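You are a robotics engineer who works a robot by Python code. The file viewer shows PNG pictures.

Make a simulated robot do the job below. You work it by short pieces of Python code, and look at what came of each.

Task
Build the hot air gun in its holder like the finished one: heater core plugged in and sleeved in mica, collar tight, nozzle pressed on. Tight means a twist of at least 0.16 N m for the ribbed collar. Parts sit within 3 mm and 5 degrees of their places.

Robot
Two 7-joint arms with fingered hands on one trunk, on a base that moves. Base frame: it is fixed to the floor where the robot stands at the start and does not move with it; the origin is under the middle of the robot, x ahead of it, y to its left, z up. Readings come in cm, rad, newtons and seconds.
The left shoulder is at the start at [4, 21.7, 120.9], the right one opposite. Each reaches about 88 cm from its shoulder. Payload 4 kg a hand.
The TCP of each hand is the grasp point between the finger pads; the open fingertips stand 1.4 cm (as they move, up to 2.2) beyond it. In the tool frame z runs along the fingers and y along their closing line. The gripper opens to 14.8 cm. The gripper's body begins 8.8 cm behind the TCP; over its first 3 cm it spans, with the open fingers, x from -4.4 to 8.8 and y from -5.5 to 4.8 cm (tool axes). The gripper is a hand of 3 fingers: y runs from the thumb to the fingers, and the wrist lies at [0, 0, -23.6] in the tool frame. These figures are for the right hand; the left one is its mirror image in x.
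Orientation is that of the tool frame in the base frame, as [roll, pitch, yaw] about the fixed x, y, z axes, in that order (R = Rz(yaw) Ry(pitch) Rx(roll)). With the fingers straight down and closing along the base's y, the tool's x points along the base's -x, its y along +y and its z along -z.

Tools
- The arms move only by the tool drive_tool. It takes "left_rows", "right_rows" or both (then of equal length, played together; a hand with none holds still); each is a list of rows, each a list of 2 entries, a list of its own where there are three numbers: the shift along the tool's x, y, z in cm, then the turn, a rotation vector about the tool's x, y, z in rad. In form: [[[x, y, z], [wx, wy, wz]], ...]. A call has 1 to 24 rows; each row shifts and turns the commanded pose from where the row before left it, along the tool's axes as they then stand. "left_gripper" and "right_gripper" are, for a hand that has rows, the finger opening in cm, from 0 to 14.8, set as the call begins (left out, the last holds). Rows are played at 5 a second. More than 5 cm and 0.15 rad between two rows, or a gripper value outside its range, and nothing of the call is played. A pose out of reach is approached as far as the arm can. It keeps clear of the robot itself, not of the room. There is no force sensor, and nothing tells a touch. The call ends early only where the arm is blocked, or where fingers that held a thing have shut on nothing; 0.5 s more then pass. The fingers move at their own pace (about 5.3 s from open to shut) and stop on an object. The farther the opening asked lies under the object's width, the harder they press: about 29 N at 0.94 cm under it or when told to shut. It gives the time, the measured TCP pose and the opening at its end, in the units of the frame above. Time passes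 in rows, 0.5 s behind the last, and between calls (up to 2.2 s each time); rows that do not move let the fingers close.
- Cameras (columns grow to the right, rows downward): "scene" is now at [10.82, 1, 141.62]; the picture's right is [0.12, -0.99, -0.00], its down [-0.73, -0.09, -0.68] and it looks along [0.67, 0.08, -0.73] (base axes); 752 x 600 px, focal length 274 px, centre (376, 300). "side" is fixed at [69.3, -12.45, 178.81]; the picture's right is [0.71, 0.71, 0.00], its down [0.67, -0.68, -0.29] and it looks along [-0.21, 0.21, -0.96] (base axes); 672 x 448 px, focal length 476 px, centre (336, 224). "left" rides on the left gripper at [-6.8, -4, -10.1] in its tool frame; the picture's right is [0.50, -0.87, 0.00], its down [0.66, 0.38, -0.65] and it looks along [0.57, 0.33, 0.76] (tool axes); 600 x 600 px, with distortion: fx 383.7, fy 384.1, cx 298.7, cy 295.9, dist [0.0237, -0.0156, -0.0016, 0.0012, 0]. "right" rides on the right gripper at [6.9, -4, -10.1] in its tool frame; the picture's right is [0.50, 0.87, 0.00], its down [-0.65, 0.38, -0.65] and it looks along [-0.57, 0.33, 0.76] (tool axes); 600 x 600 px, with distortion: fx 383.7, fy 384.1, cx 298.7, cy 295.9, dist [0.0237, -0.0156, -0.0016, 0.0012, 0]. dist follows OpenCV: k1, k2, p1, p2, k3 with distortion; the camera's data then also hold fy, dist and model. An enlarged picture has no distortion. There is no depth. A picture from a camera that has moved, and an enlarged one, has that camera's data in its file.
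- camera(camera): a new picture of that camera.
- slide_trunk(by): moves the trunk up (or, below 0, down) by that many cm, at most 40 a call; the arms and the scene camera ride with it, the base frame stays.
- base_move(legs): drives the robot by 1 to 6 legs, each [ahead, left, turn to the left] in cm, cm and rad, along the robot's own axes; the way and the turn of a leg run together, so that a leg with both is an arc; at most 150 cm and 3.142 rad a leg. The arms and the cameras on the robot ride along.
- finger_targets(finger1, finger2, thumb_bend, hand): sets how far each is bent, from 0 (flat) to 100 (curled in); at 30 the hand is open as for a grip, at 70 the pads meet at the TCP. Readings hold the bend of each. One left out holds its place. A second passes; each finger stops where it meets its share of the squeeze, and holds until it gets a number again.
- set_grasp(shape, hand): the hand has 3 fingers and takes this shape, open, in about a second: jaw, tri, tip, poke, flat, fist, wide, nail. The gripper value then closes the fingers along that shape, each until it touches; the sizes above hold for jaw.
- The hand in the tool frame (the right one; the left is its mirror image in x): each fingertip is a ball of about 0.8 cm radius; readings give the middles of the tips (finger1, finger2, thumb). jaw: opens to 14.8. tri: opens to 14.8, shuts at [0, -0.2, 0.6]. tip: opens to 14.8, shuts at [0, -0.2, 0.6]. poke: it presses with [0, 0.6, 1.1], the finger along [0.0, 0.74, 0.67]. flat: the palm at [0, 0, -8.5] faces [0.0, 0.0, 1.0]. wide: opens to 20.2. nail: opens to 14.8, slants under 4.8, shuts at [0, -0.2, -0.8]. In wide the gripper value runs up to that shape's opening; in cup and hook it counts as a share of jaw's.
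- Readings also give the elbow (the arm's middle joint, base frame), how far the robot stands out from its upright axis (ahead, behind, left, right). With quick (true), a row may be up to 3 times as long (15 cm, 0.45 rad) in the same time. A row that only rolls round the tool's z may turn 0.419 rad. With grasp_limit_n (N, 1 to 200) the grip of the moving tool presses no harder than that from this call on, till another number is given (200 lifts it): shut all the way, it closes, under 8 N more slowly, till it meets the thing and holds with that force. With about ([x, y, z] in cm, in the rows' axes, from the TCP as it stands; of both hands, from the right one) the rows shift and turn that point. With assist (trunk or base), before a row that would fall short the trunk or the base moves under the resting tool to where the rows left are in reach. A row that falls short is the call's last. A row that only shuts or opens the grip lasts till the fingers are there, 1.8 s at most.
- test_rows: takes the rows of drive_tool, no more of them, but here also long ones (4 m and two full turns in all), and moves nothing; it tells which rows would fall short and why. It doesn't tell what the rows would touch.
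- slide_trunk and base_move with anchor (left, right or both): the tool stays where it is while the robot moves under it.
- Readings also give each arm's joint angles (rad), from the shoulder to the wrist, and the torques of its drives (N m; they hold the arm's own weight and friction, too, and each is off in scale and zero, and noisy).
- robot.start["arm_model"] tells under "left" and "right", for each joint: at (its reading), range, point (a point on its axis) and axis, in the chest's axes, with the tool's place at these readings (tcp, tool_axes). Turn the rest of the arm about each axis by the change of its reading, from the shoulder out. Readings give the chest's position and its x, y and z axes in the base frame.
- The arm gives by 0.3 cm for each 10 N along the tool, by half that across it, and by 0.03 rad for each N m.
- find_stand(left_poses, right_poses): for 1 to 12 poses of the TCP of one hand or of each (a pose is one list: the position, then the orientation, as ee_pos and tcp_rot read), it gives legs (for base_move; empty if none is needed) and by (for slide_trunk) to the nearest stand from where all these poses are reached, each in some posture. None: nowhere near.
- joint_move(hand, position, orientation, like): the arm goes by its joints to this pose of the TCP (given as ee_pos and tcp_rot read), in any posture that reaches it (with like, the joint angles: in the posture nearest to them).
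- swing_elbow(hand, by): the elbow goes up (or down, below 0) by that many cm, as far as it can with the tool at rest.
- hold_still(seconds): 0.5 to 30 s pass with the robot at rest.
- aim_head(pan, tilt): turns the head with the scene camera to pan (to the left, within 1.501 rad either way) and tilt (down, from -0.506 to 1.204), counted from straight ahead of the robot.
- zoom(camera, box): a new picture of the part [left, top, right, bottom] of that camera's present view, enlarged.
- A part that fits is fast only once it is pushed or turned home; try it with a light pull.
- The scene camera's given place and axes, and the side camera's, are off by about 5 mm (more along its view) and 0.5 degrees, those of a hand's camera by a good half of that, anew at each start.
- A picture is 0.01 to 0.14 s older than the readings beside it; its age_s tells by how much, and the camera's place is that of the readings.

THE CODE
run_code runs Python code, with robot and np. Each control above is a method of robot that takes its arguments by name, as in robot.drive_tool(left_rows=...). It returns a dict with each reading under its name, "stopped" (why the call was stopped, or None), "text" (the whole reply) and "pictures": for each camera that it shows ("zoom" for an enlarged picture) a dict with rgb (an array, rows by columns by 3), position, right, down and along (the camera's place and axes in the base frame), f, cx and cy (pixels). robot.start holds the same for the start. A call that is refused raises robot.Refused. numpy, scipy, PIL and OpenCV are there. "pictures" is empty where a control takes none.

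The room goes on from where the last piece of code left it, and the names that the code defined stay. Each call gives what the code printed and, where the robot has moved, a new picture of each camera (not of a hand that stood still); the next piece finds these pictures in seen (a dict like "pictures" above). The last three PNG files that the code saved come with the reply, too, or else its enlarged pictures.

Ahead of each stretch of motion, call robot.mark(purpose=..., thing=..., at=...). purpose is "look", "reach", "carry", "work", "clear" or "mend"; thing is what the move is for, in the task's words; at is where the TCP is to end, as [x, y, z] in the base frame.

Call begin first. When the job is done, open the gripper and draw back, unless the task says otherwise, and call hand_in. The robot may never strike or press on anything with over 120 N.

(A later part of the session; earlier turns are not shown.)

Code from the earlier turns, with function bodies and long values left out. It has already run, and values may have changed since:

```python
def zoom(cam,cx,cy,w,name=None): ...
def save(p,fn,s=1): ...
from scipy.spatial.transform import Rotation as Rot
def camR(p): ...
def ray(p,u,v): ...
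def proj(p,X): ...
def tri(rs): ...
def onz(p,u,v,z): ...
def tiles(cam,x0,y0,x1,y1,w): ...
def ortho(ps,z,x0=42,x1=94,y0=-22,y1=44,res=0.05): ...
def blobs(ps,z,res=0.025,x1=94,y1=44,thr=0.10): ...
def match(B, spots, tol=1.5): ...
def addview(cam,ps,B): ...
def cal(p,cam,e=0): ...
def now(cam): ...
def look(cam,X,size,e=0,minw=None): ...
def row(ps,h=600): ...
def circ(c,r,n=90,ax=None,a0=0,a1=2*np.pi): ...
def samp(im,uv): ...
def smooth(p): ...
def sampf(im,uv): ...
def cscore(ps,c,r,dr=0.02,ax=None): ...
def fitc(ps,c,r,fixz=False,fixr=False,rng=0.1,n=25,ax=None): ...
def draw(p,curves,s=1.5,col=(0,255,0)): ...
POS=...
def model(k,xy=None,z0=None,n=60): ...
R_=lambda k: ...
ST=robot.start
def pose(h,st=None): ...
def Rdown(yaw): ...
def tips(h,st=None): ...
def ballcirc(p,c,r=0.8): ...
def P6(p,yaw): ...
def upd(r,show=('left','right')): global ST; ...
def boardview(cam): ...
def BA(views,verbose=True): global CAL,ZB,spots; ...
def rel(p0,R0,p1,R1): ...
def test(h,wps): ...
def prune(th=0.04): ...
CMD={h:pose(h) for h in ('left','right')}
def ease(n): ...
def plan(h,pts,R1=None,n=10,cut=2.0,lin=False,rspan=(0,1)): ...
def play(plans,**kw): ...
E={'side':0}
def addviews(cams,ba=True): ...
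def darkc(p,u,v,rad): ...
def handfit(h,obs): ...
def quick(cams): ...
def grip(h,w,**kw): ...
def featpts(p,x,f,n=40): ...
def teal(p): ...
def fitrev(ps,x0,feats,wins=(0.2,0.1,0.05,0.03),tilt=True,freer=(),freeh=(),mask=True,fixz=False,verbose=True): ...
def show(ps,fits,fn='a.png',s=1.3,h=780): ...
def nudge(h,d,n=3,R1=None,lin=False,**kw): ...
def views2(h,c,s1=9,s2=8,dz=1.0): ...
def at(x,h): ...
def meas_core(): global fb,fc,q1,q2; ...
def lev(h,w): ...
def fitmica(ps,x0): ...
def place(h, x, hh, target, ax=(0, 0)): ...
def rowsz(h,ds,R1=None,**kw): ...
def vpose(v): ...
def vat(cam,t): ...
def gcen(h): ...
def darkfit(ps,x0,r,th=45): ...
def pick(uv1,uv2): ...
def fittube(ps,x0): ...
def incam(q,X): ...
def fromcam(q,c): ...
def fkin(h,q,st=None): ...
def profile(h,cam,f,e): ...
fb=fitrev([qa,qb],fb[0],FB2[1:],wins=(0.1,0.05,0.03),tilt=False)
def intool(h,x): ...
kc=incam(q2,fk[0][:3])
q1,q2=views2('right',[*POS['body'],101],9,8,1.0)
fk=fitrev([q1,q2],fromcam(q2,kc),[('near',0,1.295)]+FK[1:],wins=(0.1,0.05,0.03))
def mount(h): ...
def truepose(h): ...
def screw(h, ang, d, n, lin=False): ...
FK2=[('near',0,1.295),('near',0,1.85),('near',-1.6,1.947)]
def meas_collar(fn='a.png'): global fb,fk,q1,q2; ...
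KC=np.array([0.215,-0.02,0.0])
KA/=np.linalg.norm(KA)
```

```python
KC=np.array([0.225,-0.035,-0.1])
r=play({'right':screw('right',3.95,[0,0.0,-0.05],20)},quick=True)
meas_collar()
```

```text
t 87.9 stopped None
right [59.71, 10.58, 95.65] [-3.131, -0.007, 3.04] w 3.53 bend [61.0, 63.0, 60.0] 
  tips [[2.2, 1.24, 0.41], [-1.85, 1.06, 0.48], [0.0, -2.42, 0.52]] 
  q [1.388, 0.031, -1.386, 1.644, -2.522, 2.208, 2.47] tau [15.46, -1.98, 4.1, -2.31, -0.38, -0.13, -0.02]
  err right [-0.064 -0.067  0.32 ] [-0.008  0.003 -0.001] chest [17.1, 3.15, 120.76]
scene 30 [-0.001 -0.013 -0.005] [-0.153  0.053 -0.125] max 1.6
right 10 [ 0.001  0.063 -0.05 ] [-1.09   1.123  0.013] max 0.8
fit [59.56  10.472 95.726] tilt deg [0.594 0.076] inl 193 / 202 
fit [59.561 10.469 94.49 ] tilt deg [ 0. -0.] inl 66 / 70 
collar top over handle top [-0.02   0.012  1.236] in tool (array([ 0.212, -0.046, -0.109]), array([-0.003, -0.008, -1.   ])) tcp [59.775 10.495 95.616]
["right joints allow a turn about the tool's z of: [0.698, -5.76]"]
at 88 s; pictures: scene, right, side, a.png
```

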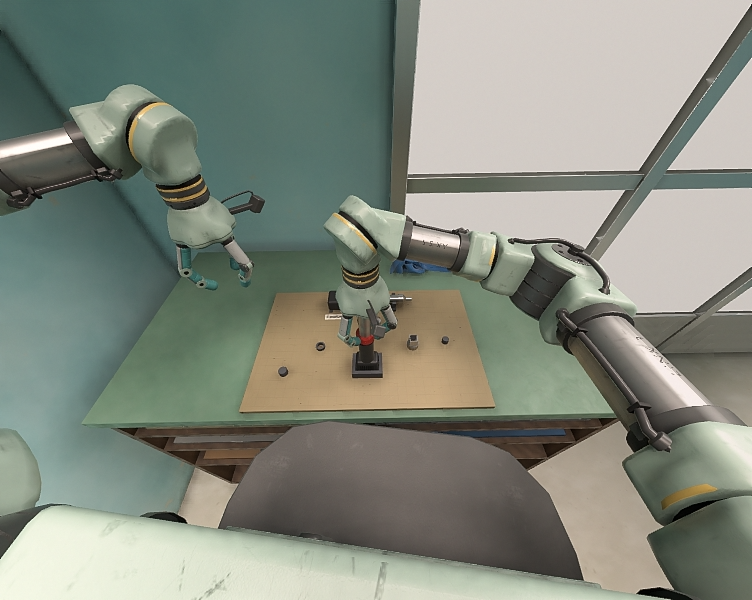

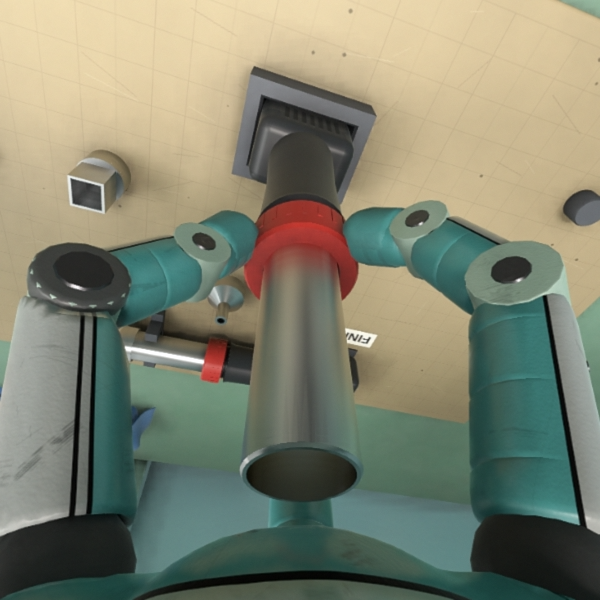

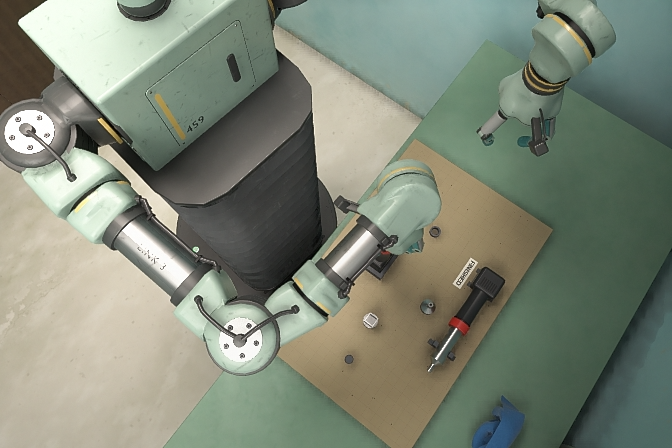

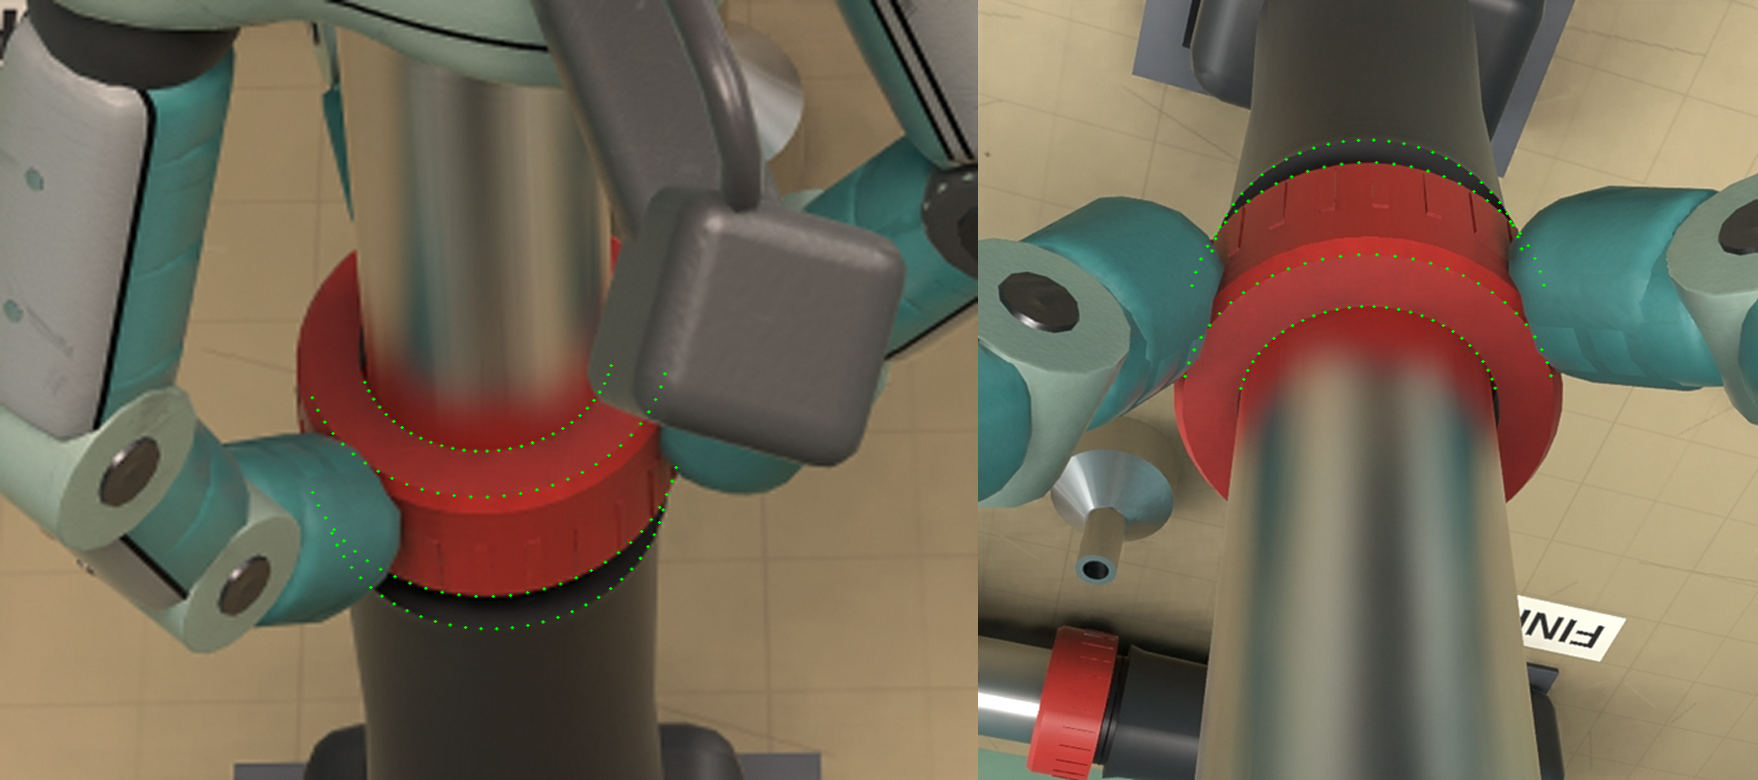

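```python
YAW=-0.1
def Rc(yaw): return Rot.from_rotvec([0.005,-0.002,0]).as_matrix()@Rdown(yaw)
def rolls(p,y0,y1,dz,mx=0.4):
    n=int(np.ceil(abs(y1-y0)/mx))+1; w=np.ones(n); w[0]=w[-1]=0.5; s=np.cumsum(w)/w.sum()
    return [(np.array(p,float)+[0,0,dz*k],Rc(y0+(y1-y0)*k)) for k in s]
def rewind(y1,z):
    global YAW
    p,R=CMD['right']; c=np.array([*AX,z]); p1=np.r_[p[:2],z]
    pl=[(p1,R),(p1,R),(p1,R),(c,Rc(YAW))]+rolls(c,YAW,y1,0)
    r=play({'right':pl},right_gripper=5.0,quick=True); YAW=y1; return r
AX=np.array([59.54,10.62])
r=rewind(5.2,95.45)
def meas_collar(h,fn='a.png'):
    global q1,q2,fk,fb
    q1,q2=views2('right',[*POS['body'],95.0],8,8,0.3)
    fb=fitrev([q1,q2],[59.58,10.46,94.49],[('near',-1.2,1.795)],wins=(0.08,0.05,0.03),tilt=False,fixz=True)
    fk=fitrev([q1,q2],[*fb[0][:2],94.49+h],FK2,wins=(0.1,0.05,0.03))
    print('collar top over handle top',fk[0][:3]-[59.58,10.46,94.49],'in tool',intool('right',fk[0]),'tcp',truepose('right')[0])
    show([q1,q2],[fk,fb],fn); print([l for l in ST['text'].split('\n') if 'allow' in l])
meas_collar(1.236)
```

```text
t 92.3 stopped None
right [59.52, 10.56, 95.49] [3.138, -0.004, 2.058] w 4.99 bend [57.0, 56.0, 56.0] 
  tips [[2.8, 1.58, 0.61], [-2.91, 1.56, 0.69], [-0.02, -3.23, 0.54]] 
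  q [1.798, 0.007, -1.913, 1.67, -1.78, 1.436, -2.452] tau [17.71, 0.13, 4.76, -4.2, -0.01, 0.04, -0.17]
  err right [-0.02 -0.06  0.04] [ 0.     0.001 -0.   ] chest [17.11, 3.29, 121.06]
scene 30 [ 0.023 -0.021 -0.003] [-0.253 -0.296  0.07 ] max 1.4
right 12 [-0.065 -0.046 -0.013] [-0.332 -2.359  3.739] max 2.5
fit [59.541 10.452 94.49 ] tilt deg [0. 0.] inl 64 / 72 
fit [59.528 10.463 95.749] tilt deg [0.405 0.011] inl 196 / 213 
collar top over handle top [-0.052  0.003  1.259] in tool (array([ 0.055, -0.023, -0.259]), array([ 0.001,  0.008, -1.   ])) tcp [59.574 10.426 95.489]
["right joints allow a turn about the tool's z of: [5.934, -0.524]"]
at 92 s; pictures: scene, right, side, a.png
```

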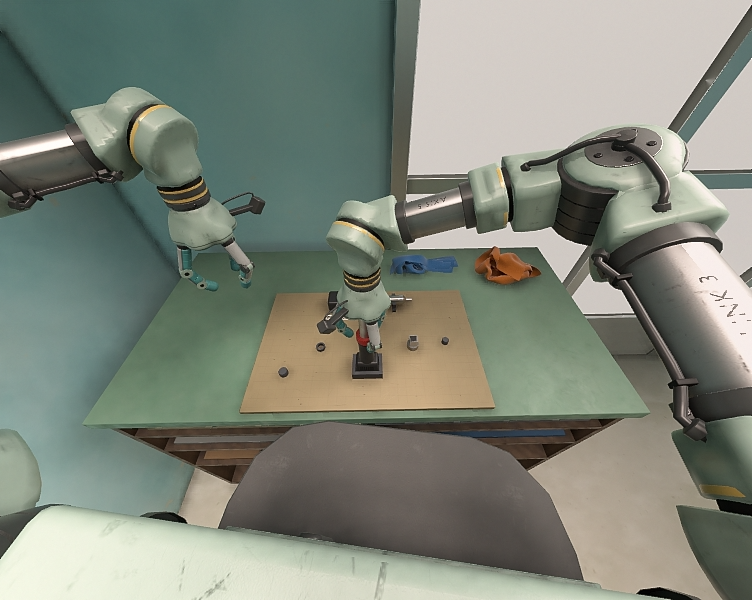

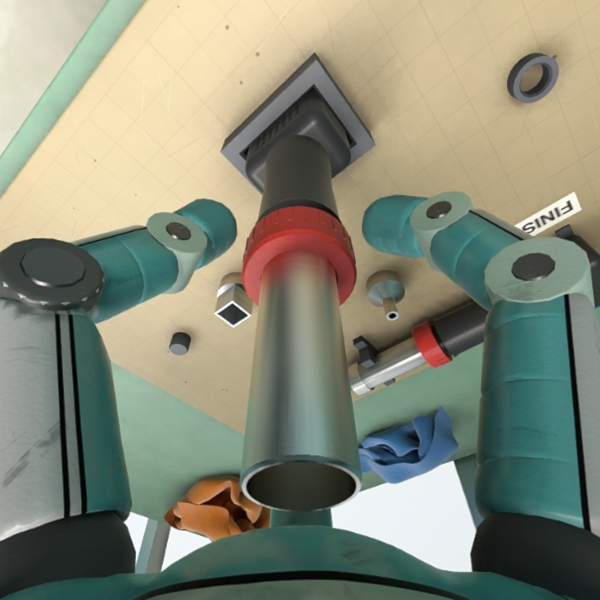

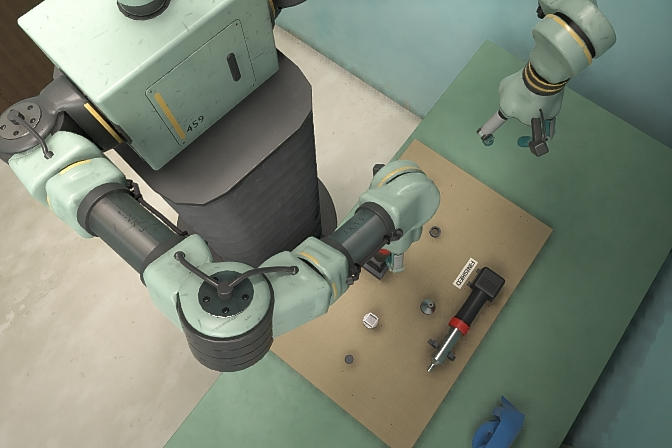

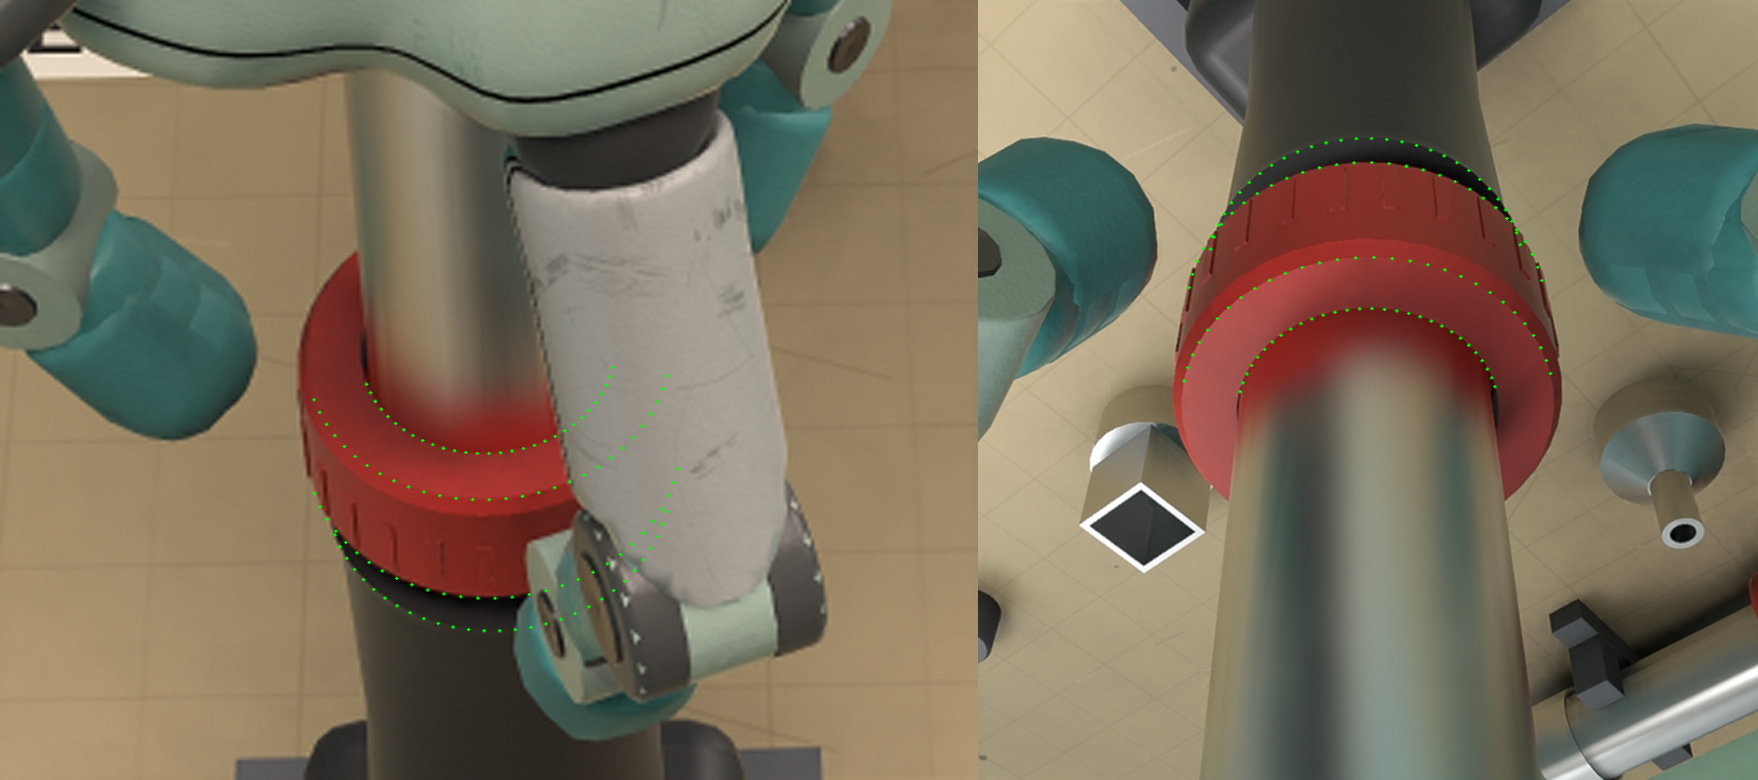

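```python
def stroke(y1,F=15,mx=0.35,pre=-0.15):
    global YAW
    p,R=CMD['right']; p1=p+[0,0,pre]
    pl=[(p,R),(p,R),(p+[0,0,pre/2],R),(p1,R),(p1,R)]+rolls(p1,YAW,y1,-0.2*(YAW-y1)/2/np.pi,mx)
    r=play({'right':pl},right_gripper=0.0,grasp_limit_n=F,quick=True); YAW=y1; return r
r=stroke(-0.1)
meas_collar(1.07)
```

```text
t 98.2 stopped None
right [59.55, 10.57, 95.21] [3.141, 0.0, 3.043] w 3.31 bend [61.0, 61.0, 61.0] 
  tips [[2.09, 1.26, 0.59], [-2.06, 1.17, 0.63], [0.03, -2.39, 0.59]] 
  q [1.384, 0.042, -1.4, 1.667, -2.508, 2.173, 2.503] tau [16.84, -2.08, 5.44, -1.91, -0.24, 0.13, -0.02]
  err right [ 0.01  -0.05   0.079] [-0.004  0.002  0.001] chest [17.07, 3.23, 120.87]
scene 30 [-0.009  0.047 -0.011] [ 0.559  0.14  -0.023] max 1.6
right 11 [ 0.055 -0.056 -0.003] [-0.055  1.431 -1.735] max 1.2
fit [59.553 10.447 94.49 ] tilt deg [-0.  0.] inl 65 / 65 
fit [59.594 10.466 95.478] tilt deg [0.692 0.244] inl 187 / 204 
collar top over handle top [0.014 0.006 0.988] in tool (array([ 0.004,  0.023, -0.249]), array([-0.011,  0.005, -1.   ])) tcp [59.596 10.443 95.229]
["right joints allow a turn about the tool's z of: [0.698, -5.76]"]
at 98 s; pictures: scene, right, side, a.png
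```

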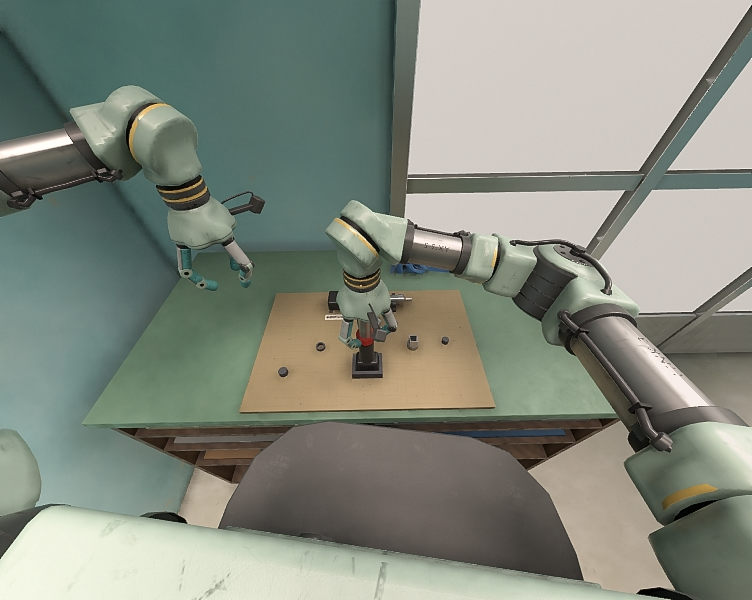

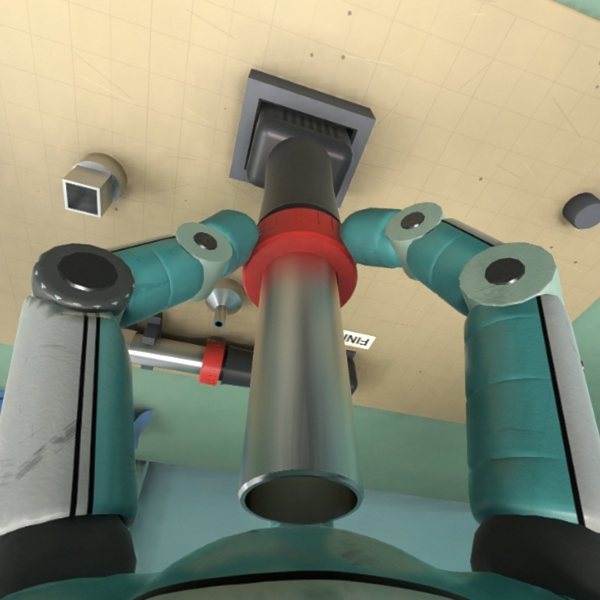

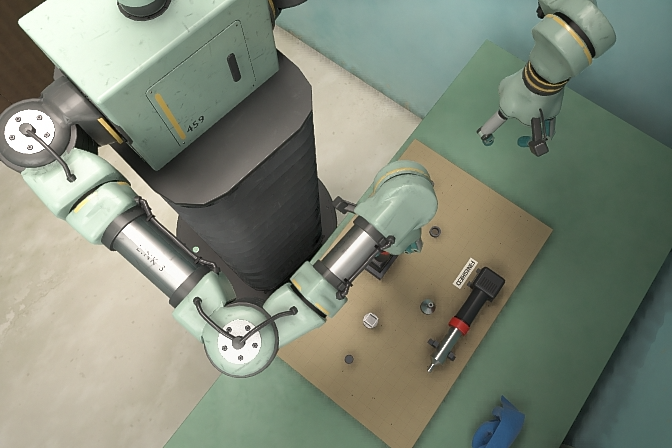

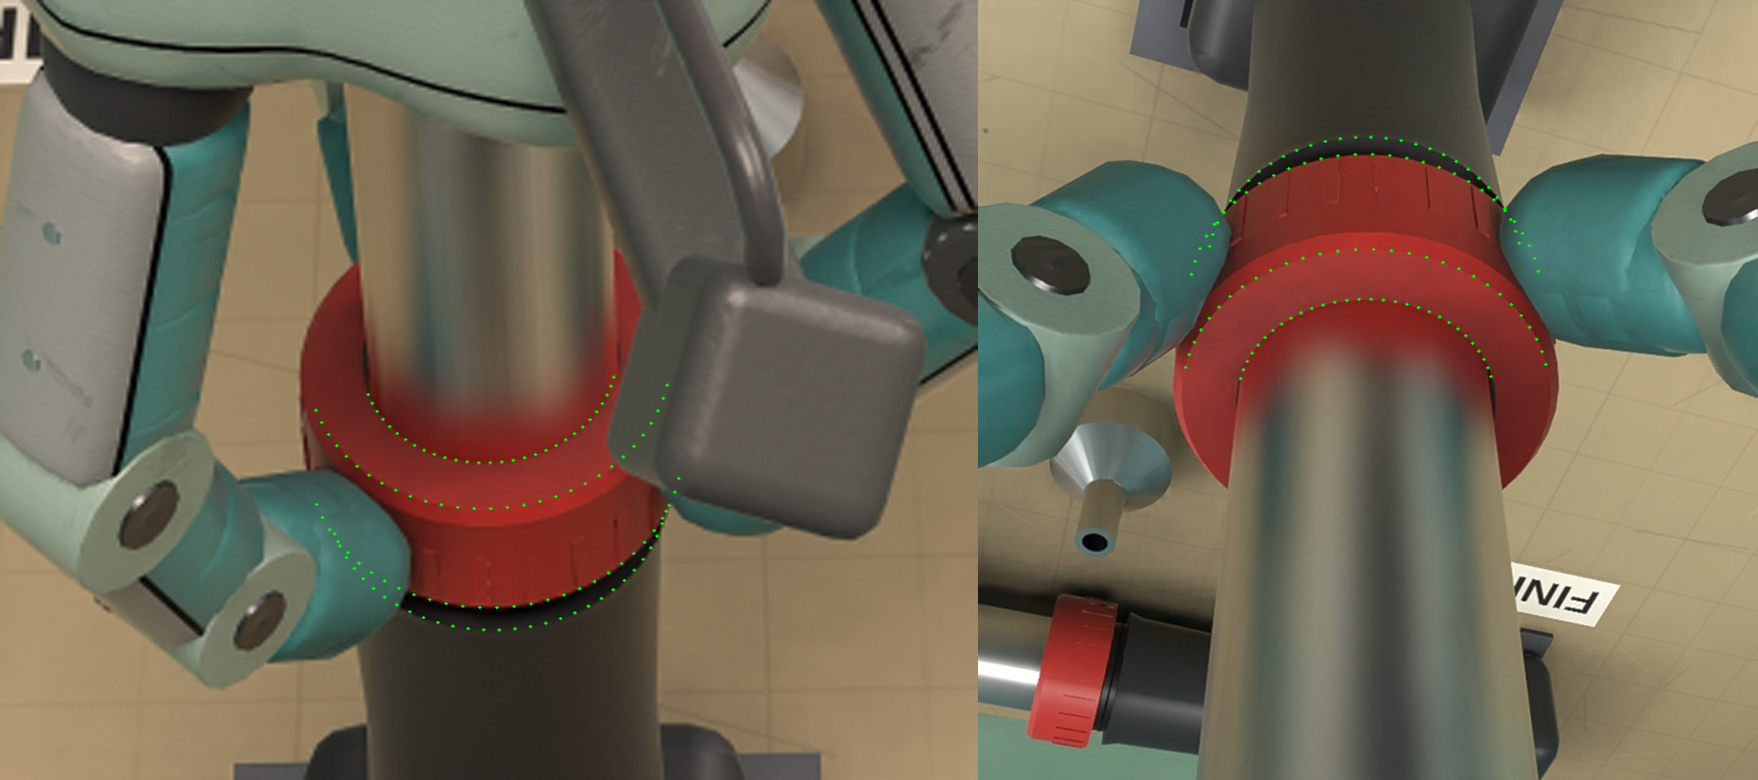

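```python
r=rewind(5.4,95.15)
def stroke(y1,F=15,mx=0.35,pre=-0.15):
    global YAW
    p,R=CMD['right']; p1=p+[0,0,pre]
    pl=[(p,R),(p,R),(p+[0,0,pre/2],R),(p1,R),(p1,R)]+rolls(p1,YAW,y1,-0.3*(YAW-y1)/2/np.pi,mx)
    r=play({'right':pl},right_gripper=0.0,grasp_limit_n=F,quick=True); YAW=y1; return r
r=stroke(1.9,F=12)
meas_collar(0.83)
RIB=[]
def ribs():
    q=cal(zoom('right',300,225,110),'right',E['right']); RIB.append((YAW,q,fk[0].copy(),ST['right_joint torques'][6]))
    return q
save(ribs(),'b.png')
```

```text
t 103.5 stopped None
right [59.56, 10.54, 95.26] [-3.141, 0.0, 2.258] w 4.83 bend [57.0, 56.0, 57.0] 
  tips [[2.83, 1.62, 0.61], [-2.95, 1.58, 0.53], [-0.08, -3.27, 0.62]] 
  q [1.82, 0.003, -1.93, 1.672, -1.754, 1.415, -2.649] tau [17.49, 0.28, 4.88, -4.3, -0.02, 0.08, -0.17]
  err right [ 0.02 -0.08  0.11] [-0.005  0.002 -0.   ] chest [17.07, 3.26, 120.51]
t 108.3 stopped None
right [59.47, 10.43, 94.95] [3.141, 0.0, -1.246] w 3.28 bend [61.0, 61.0, 61.0] 
  tips [[2.24, 1.21, 0.59], [-2.15, 1.23, 0.58], [-0.02, -2.37, 0.61]] 
  q [1.576, 0.051, -1.648, 1.667, -2.142, 1.799, 0.726] tau [16.22, 0.53, 4.33, -2.91, -0.35, 0.29, -0.04]
  err right [-0.07  -0.19   0.117] [-0.005  0.003 -0.004] chest [17.13, 3.29, 121.09]
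scene 30 [ 0.023 -0.019 -0.003] [-0.224 -0.361  0.021] max 2.1
right 7 [ 0.027 -0.039 -0.036] [ 0.092  1.522 -3.314] max 2.7
fit [59.531 10.46  94.49 ] tilt deg [0. 0.] inl 42 / 51 
fit [59.48  10.488 95.333] tilt deg [-0.726  0.472] inl 129 / 158 
collar top over handle top [-0.1    0.028  0.843] in tool (array([ 0.014,  0.058, -0.267]), array([-0.011,  0.008, -1.   ])) tcp [59.53  10.519 95.067]
["right joints allow a turn about the tool's z of: [2.618, -3.84]"]
at 108 s; pictures: scene, right, side, a.png, b.png
```

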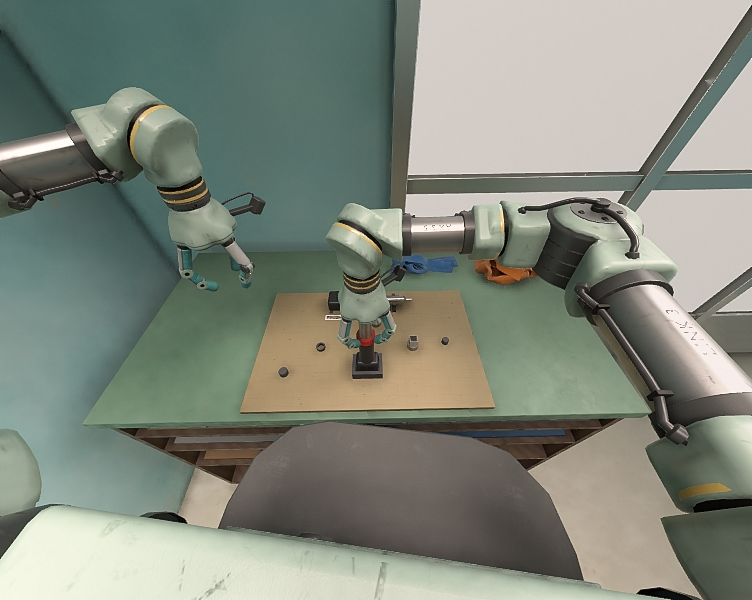

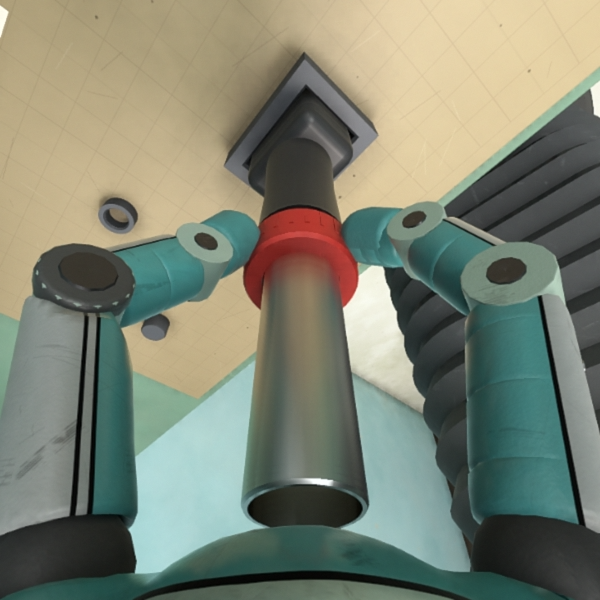

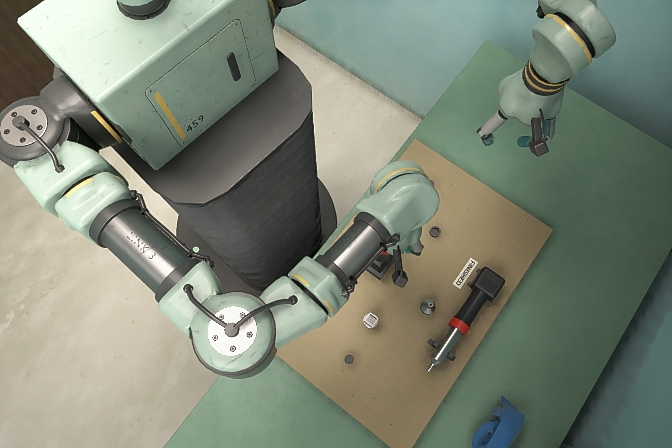

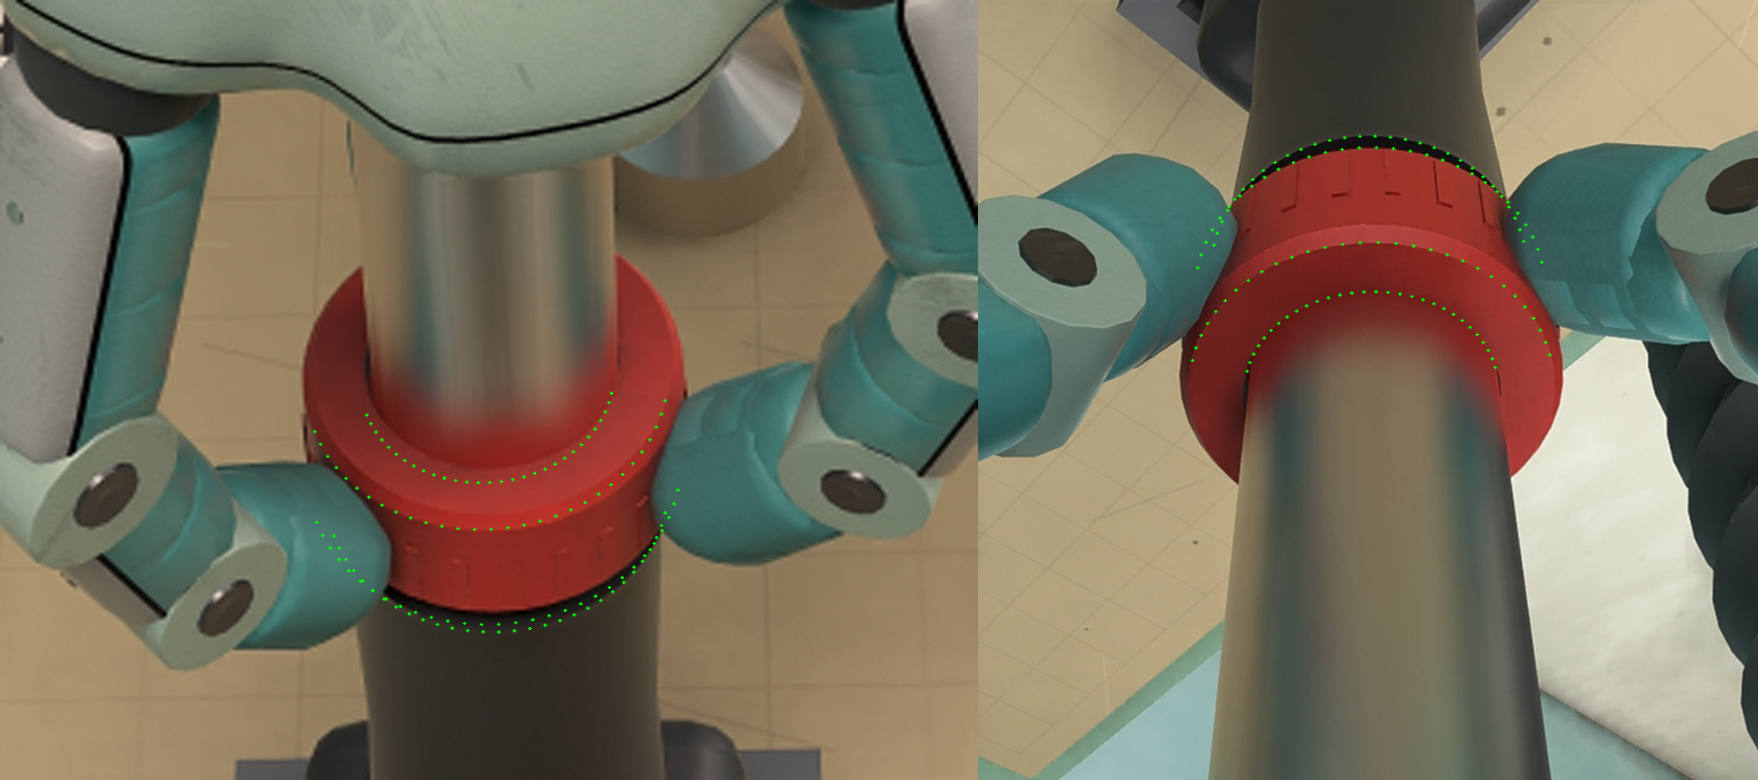

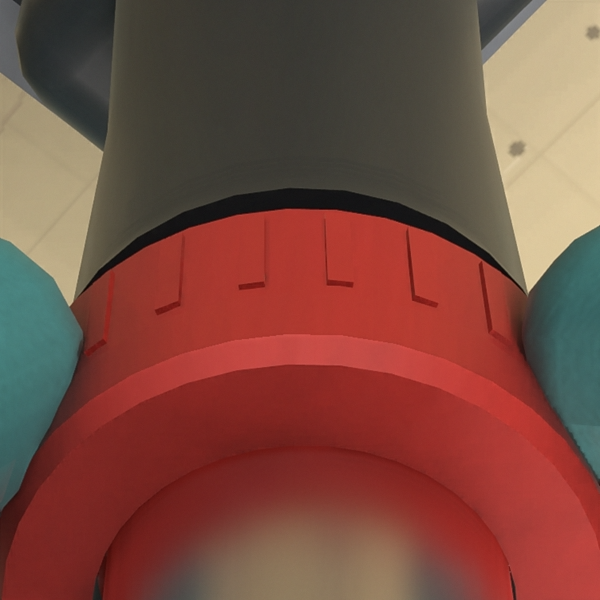

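```python
def turn(a,n=2,dz=None,**kw):
    global YAW
    p,R=CMD['right']; dz=-0.3*a/2/np.pi if dz is None else dz
    r=play({'right':[(p+[0,0,dz*k/n],Rc(YAW-a*k/n)) for k in range(1,n+1)]},**kw); YAW-=a; return r
for i in range(5):
    r=turn(0.39,3); ribs()
    if r['right_joint torques'][6]>0.09 or r['stopped']: break
save(np.hstack([x[1]['rgb'][150:450,:] for x in RIB[-3:]]),'b.png')
save(np.vstack([x[1]['rgb'][170:370,:] for x in RIB]),'b.png',1.3)
```

```text
t 109.5 stopped None
right [59.48, 10.46, 94.92] [3.142, 0.0, -1.631] w 3.28 bend [61.0, 61.0, 61.0] 
  tips [[2.24, 1.21, 0.59], [-2.15, 1.23, 0.58], [-0.02, -2.37, 0.61]] 
  q [1.543, 0.051, -1.609, 1.663, -2.197, 1.857, 1.084] tau [15.61, -1.4, 4.31, -2.98, -0.33, 0.0, -0.04]
  err right [-0.06  -0.16   0.106] [-0.005  0.002  0.001] chest [17.11, 3.25, 121.1]
t 110.7 stopped None
right [59.62, 10.6, 94.95] [-3.141, -0.003, -2.022] w 3.32 bend [61.0, 62.0, 61.0] 
  tips [[2.24, 1.21, 0.59], [-2.15, 1.23, 0.58], [-0.02, -2.37, 0.61]] 
  q [1.508, 0.049, -1.567, 1.66, -2.258, 1.922, 1.442] tau [15.37, -1.54, 4.28, -2.87, -0.34, -0.07, -0.03]
  err right [ 0.08  -0.02   0.154] [-0.008  0.003 -0.   ] chest [17.11, 3.25, 121.1]
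t 111.8 stopped None
right [59.61, 10.57, 94.93] [-3.139, 0.001, -2.418] w 3.32 bend [61.0, 62.0, 61.0] 
  tips [[2.2, 1.2, 0.53], [-2.16, 1.16, 0.63], [-0.02, -2.37, 0.61]] 
  q [1.47, 0.051, -1.52, 1.665, -2.328, 1.986, 1.799] tau [15.26, -1.75, 4.18, -2.67, -0.27, 0.02, -0.03]
  err right [ 0.07  -0.05   0.153] [-0.006 -0.    -0.006] chest [17.12, 3.25, 121.1]
t 113.0 stopped None
right [59.62, 10.57, 94.92] [3.139, 0.001, -2.805] w 3.33 bend [61.0, 62.0, 61.0] 
  tips [[2.2, 1.2, 0.53], [-2.16, 1.16, 0.63], [-0.02, -2.37, 0.61]] 
  q [1.429, 0.049, -1.47, 1.665, -2.4, 2.056, 2.143] tau [15.01, -1.63, 4.09, -2.12, -0.22, -0.09, -0.02]
  err right [ 0.08  -0.05   0.162] [-0.002  0.002 -0.003] chest [17.12, 3.24, 121.1]
t 114.2 stopped None
right [59.62, 10.55, 94.91] [-3.14, 0.001, 3.093] w 3.33 bend [61.0, 62.0, 61.0] 
  tips [[2.2, 1.2, 0.53], [-2.16, 1.16, 0.63], [-0.02, -2.37, 0.61]] 
  q [1.391, 0.042, -1.415, 1.663, -2.489, 2.15, 2.47] tau [15.21, -2.36, 4.12, -2.31, -0.25, 0.0, -0.04]
  err right [ 0.08 -0.07  0.17] [-0.007  0.001  0.001] chest [17.14, 3.21, 120.87]
at 114 s; pictures: scene, right, side, b.png
```

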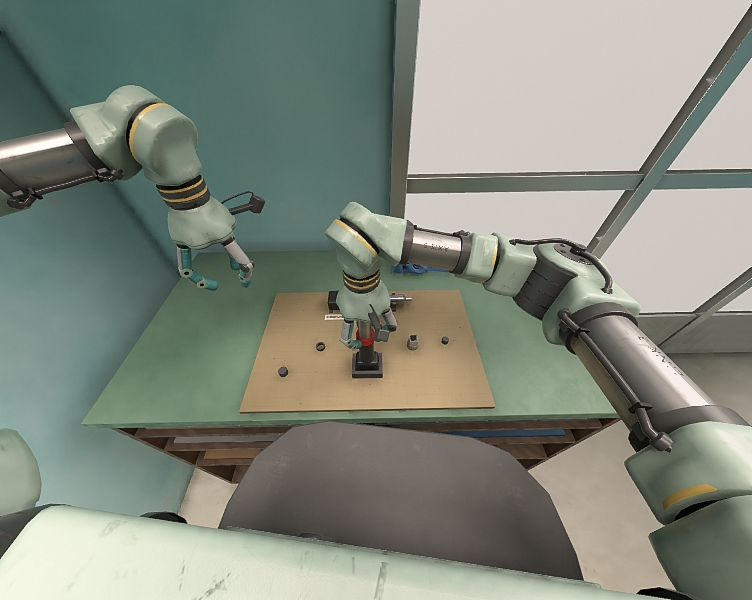

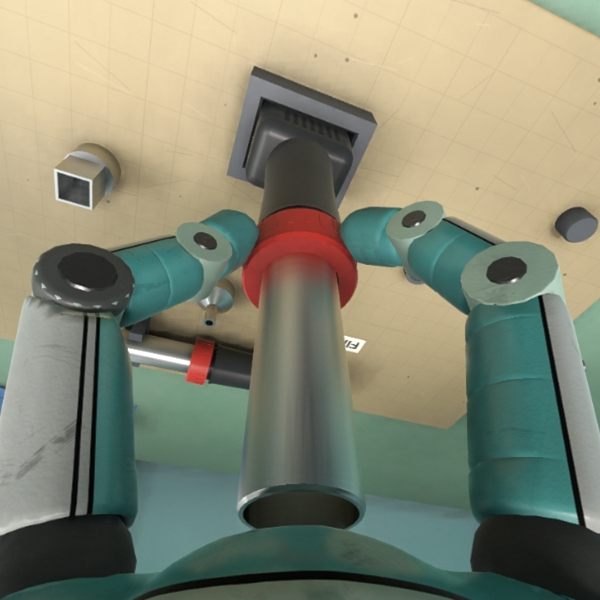

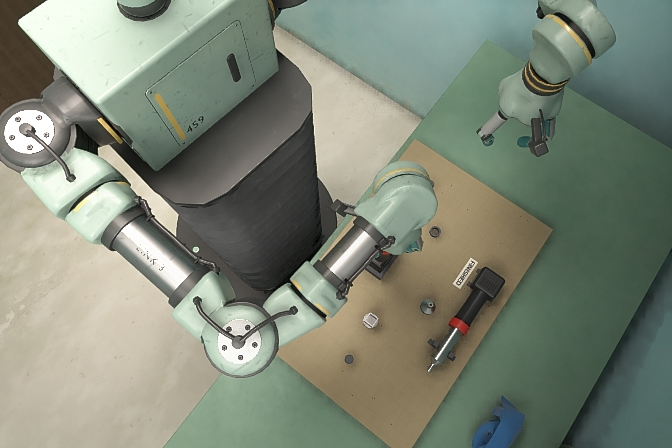

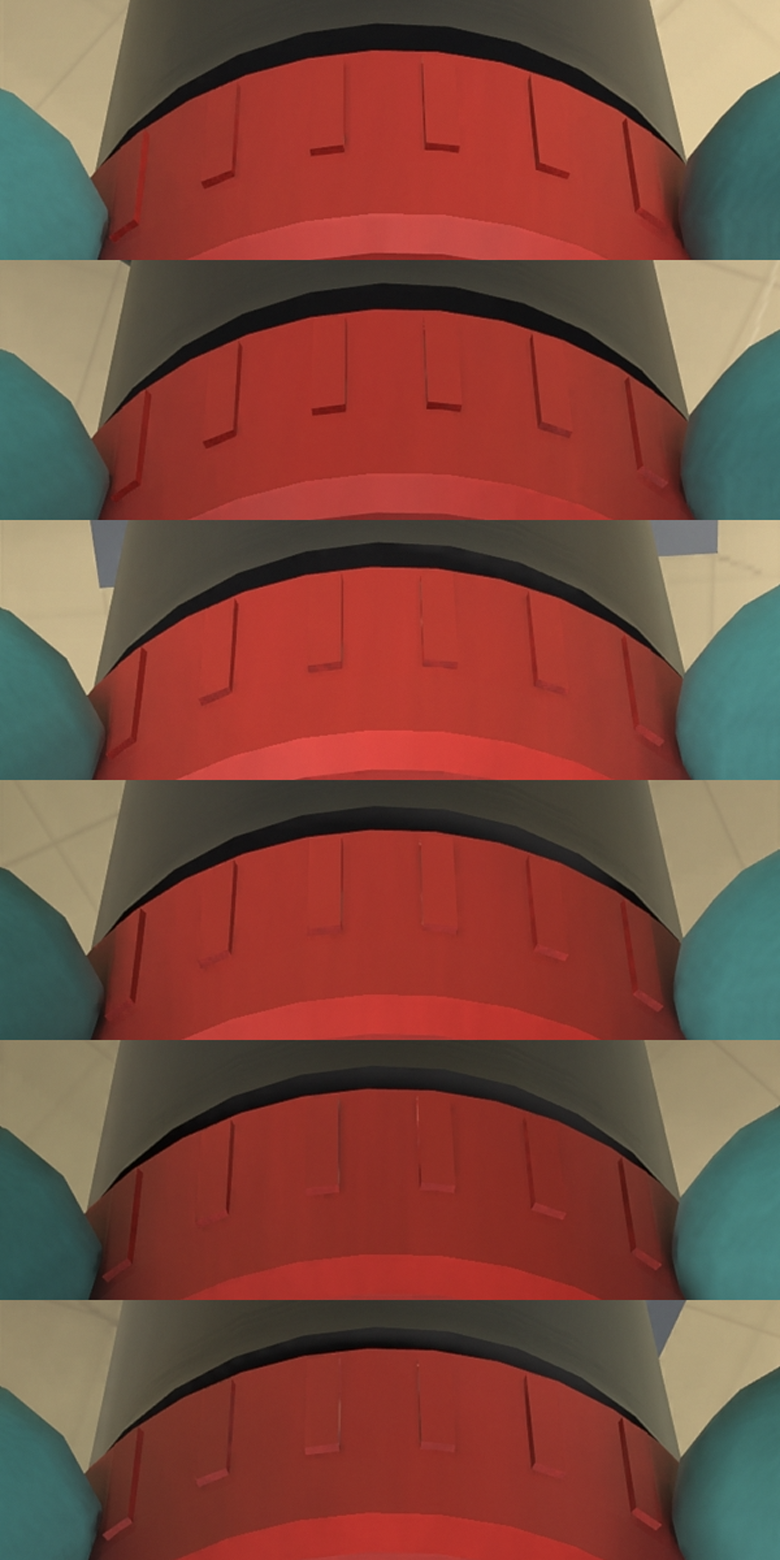

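```python
def meas_collar(h,fn='a.png'):
    global q1,q2,fk,fb
    q1,q2=views2('right',[*POS['body'],95.0],8,8,0.3)
    c=truepose('right')[0]
    fk=fitrev([q1,q2],[*c[:2],94.49+h],FK2,wins=(0.1,0.05,0.03),tilt=False)
    fk=fitrev([q1,q2],fk[0],FK2+[('near',-1.2-h,1.795)],wins=(0.04,0.03,0.02),tilt=False,freeh=(3,))
    print('collar top over handle top',fk[0][:3]-[59.58,10.46,94.49],'over shoulder',-fk[1][3][1],'tcp',c)
    show([q1,q2],[fk],fn); print([l for l in ST['text'].split('\n') if 'allow' in l])
meas_collar(0.76)
qf=look('scene',[80.0,12.0,83.7],5,E['scene'])
u=np.array([0.134,-0.991,0]); n_=np.array([0.991,0.134,0]); c=np.array([80.0,12.0,83.7])
save(draw(qf,[np.array([c+u*s+n_*1.95*np.cos(t)+[0,0,1.95*np.sin(t)] for t in np.linspace(0.7,1.2,6)]) for s in np.arange(-2,2.01,0.5)]),'b.png')
```

```text
scene 30 [-0.003  0.04   0.004] [0.605 0.093 0.143] max 2.4
right 11 [-0.063 -0.046 -0.13 ] [-0.451  4.759 -3.711] max 3.2
fit [59.555 10.473 95.341] tilt deg [0. 0.] inl 160 / 210 
fit [59.554 10.473 95.344] tilt deg [0. 0.] inl 182 / 247 [['near', 0.0, 1.295], ['near', 0.0, 1.85], ['near', -1.6, 1.947], ['near', -1.968, 1.795]]
collar top over handle top [-0.026  0.013  0.854] over shoulder 1.968428435338931 tcp [59.614 10.481 94.964]
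["right joints allow a turn about the tool's z of: [0.698, -5.76]"]
at 114 s; pictures: a.png, b.png
```

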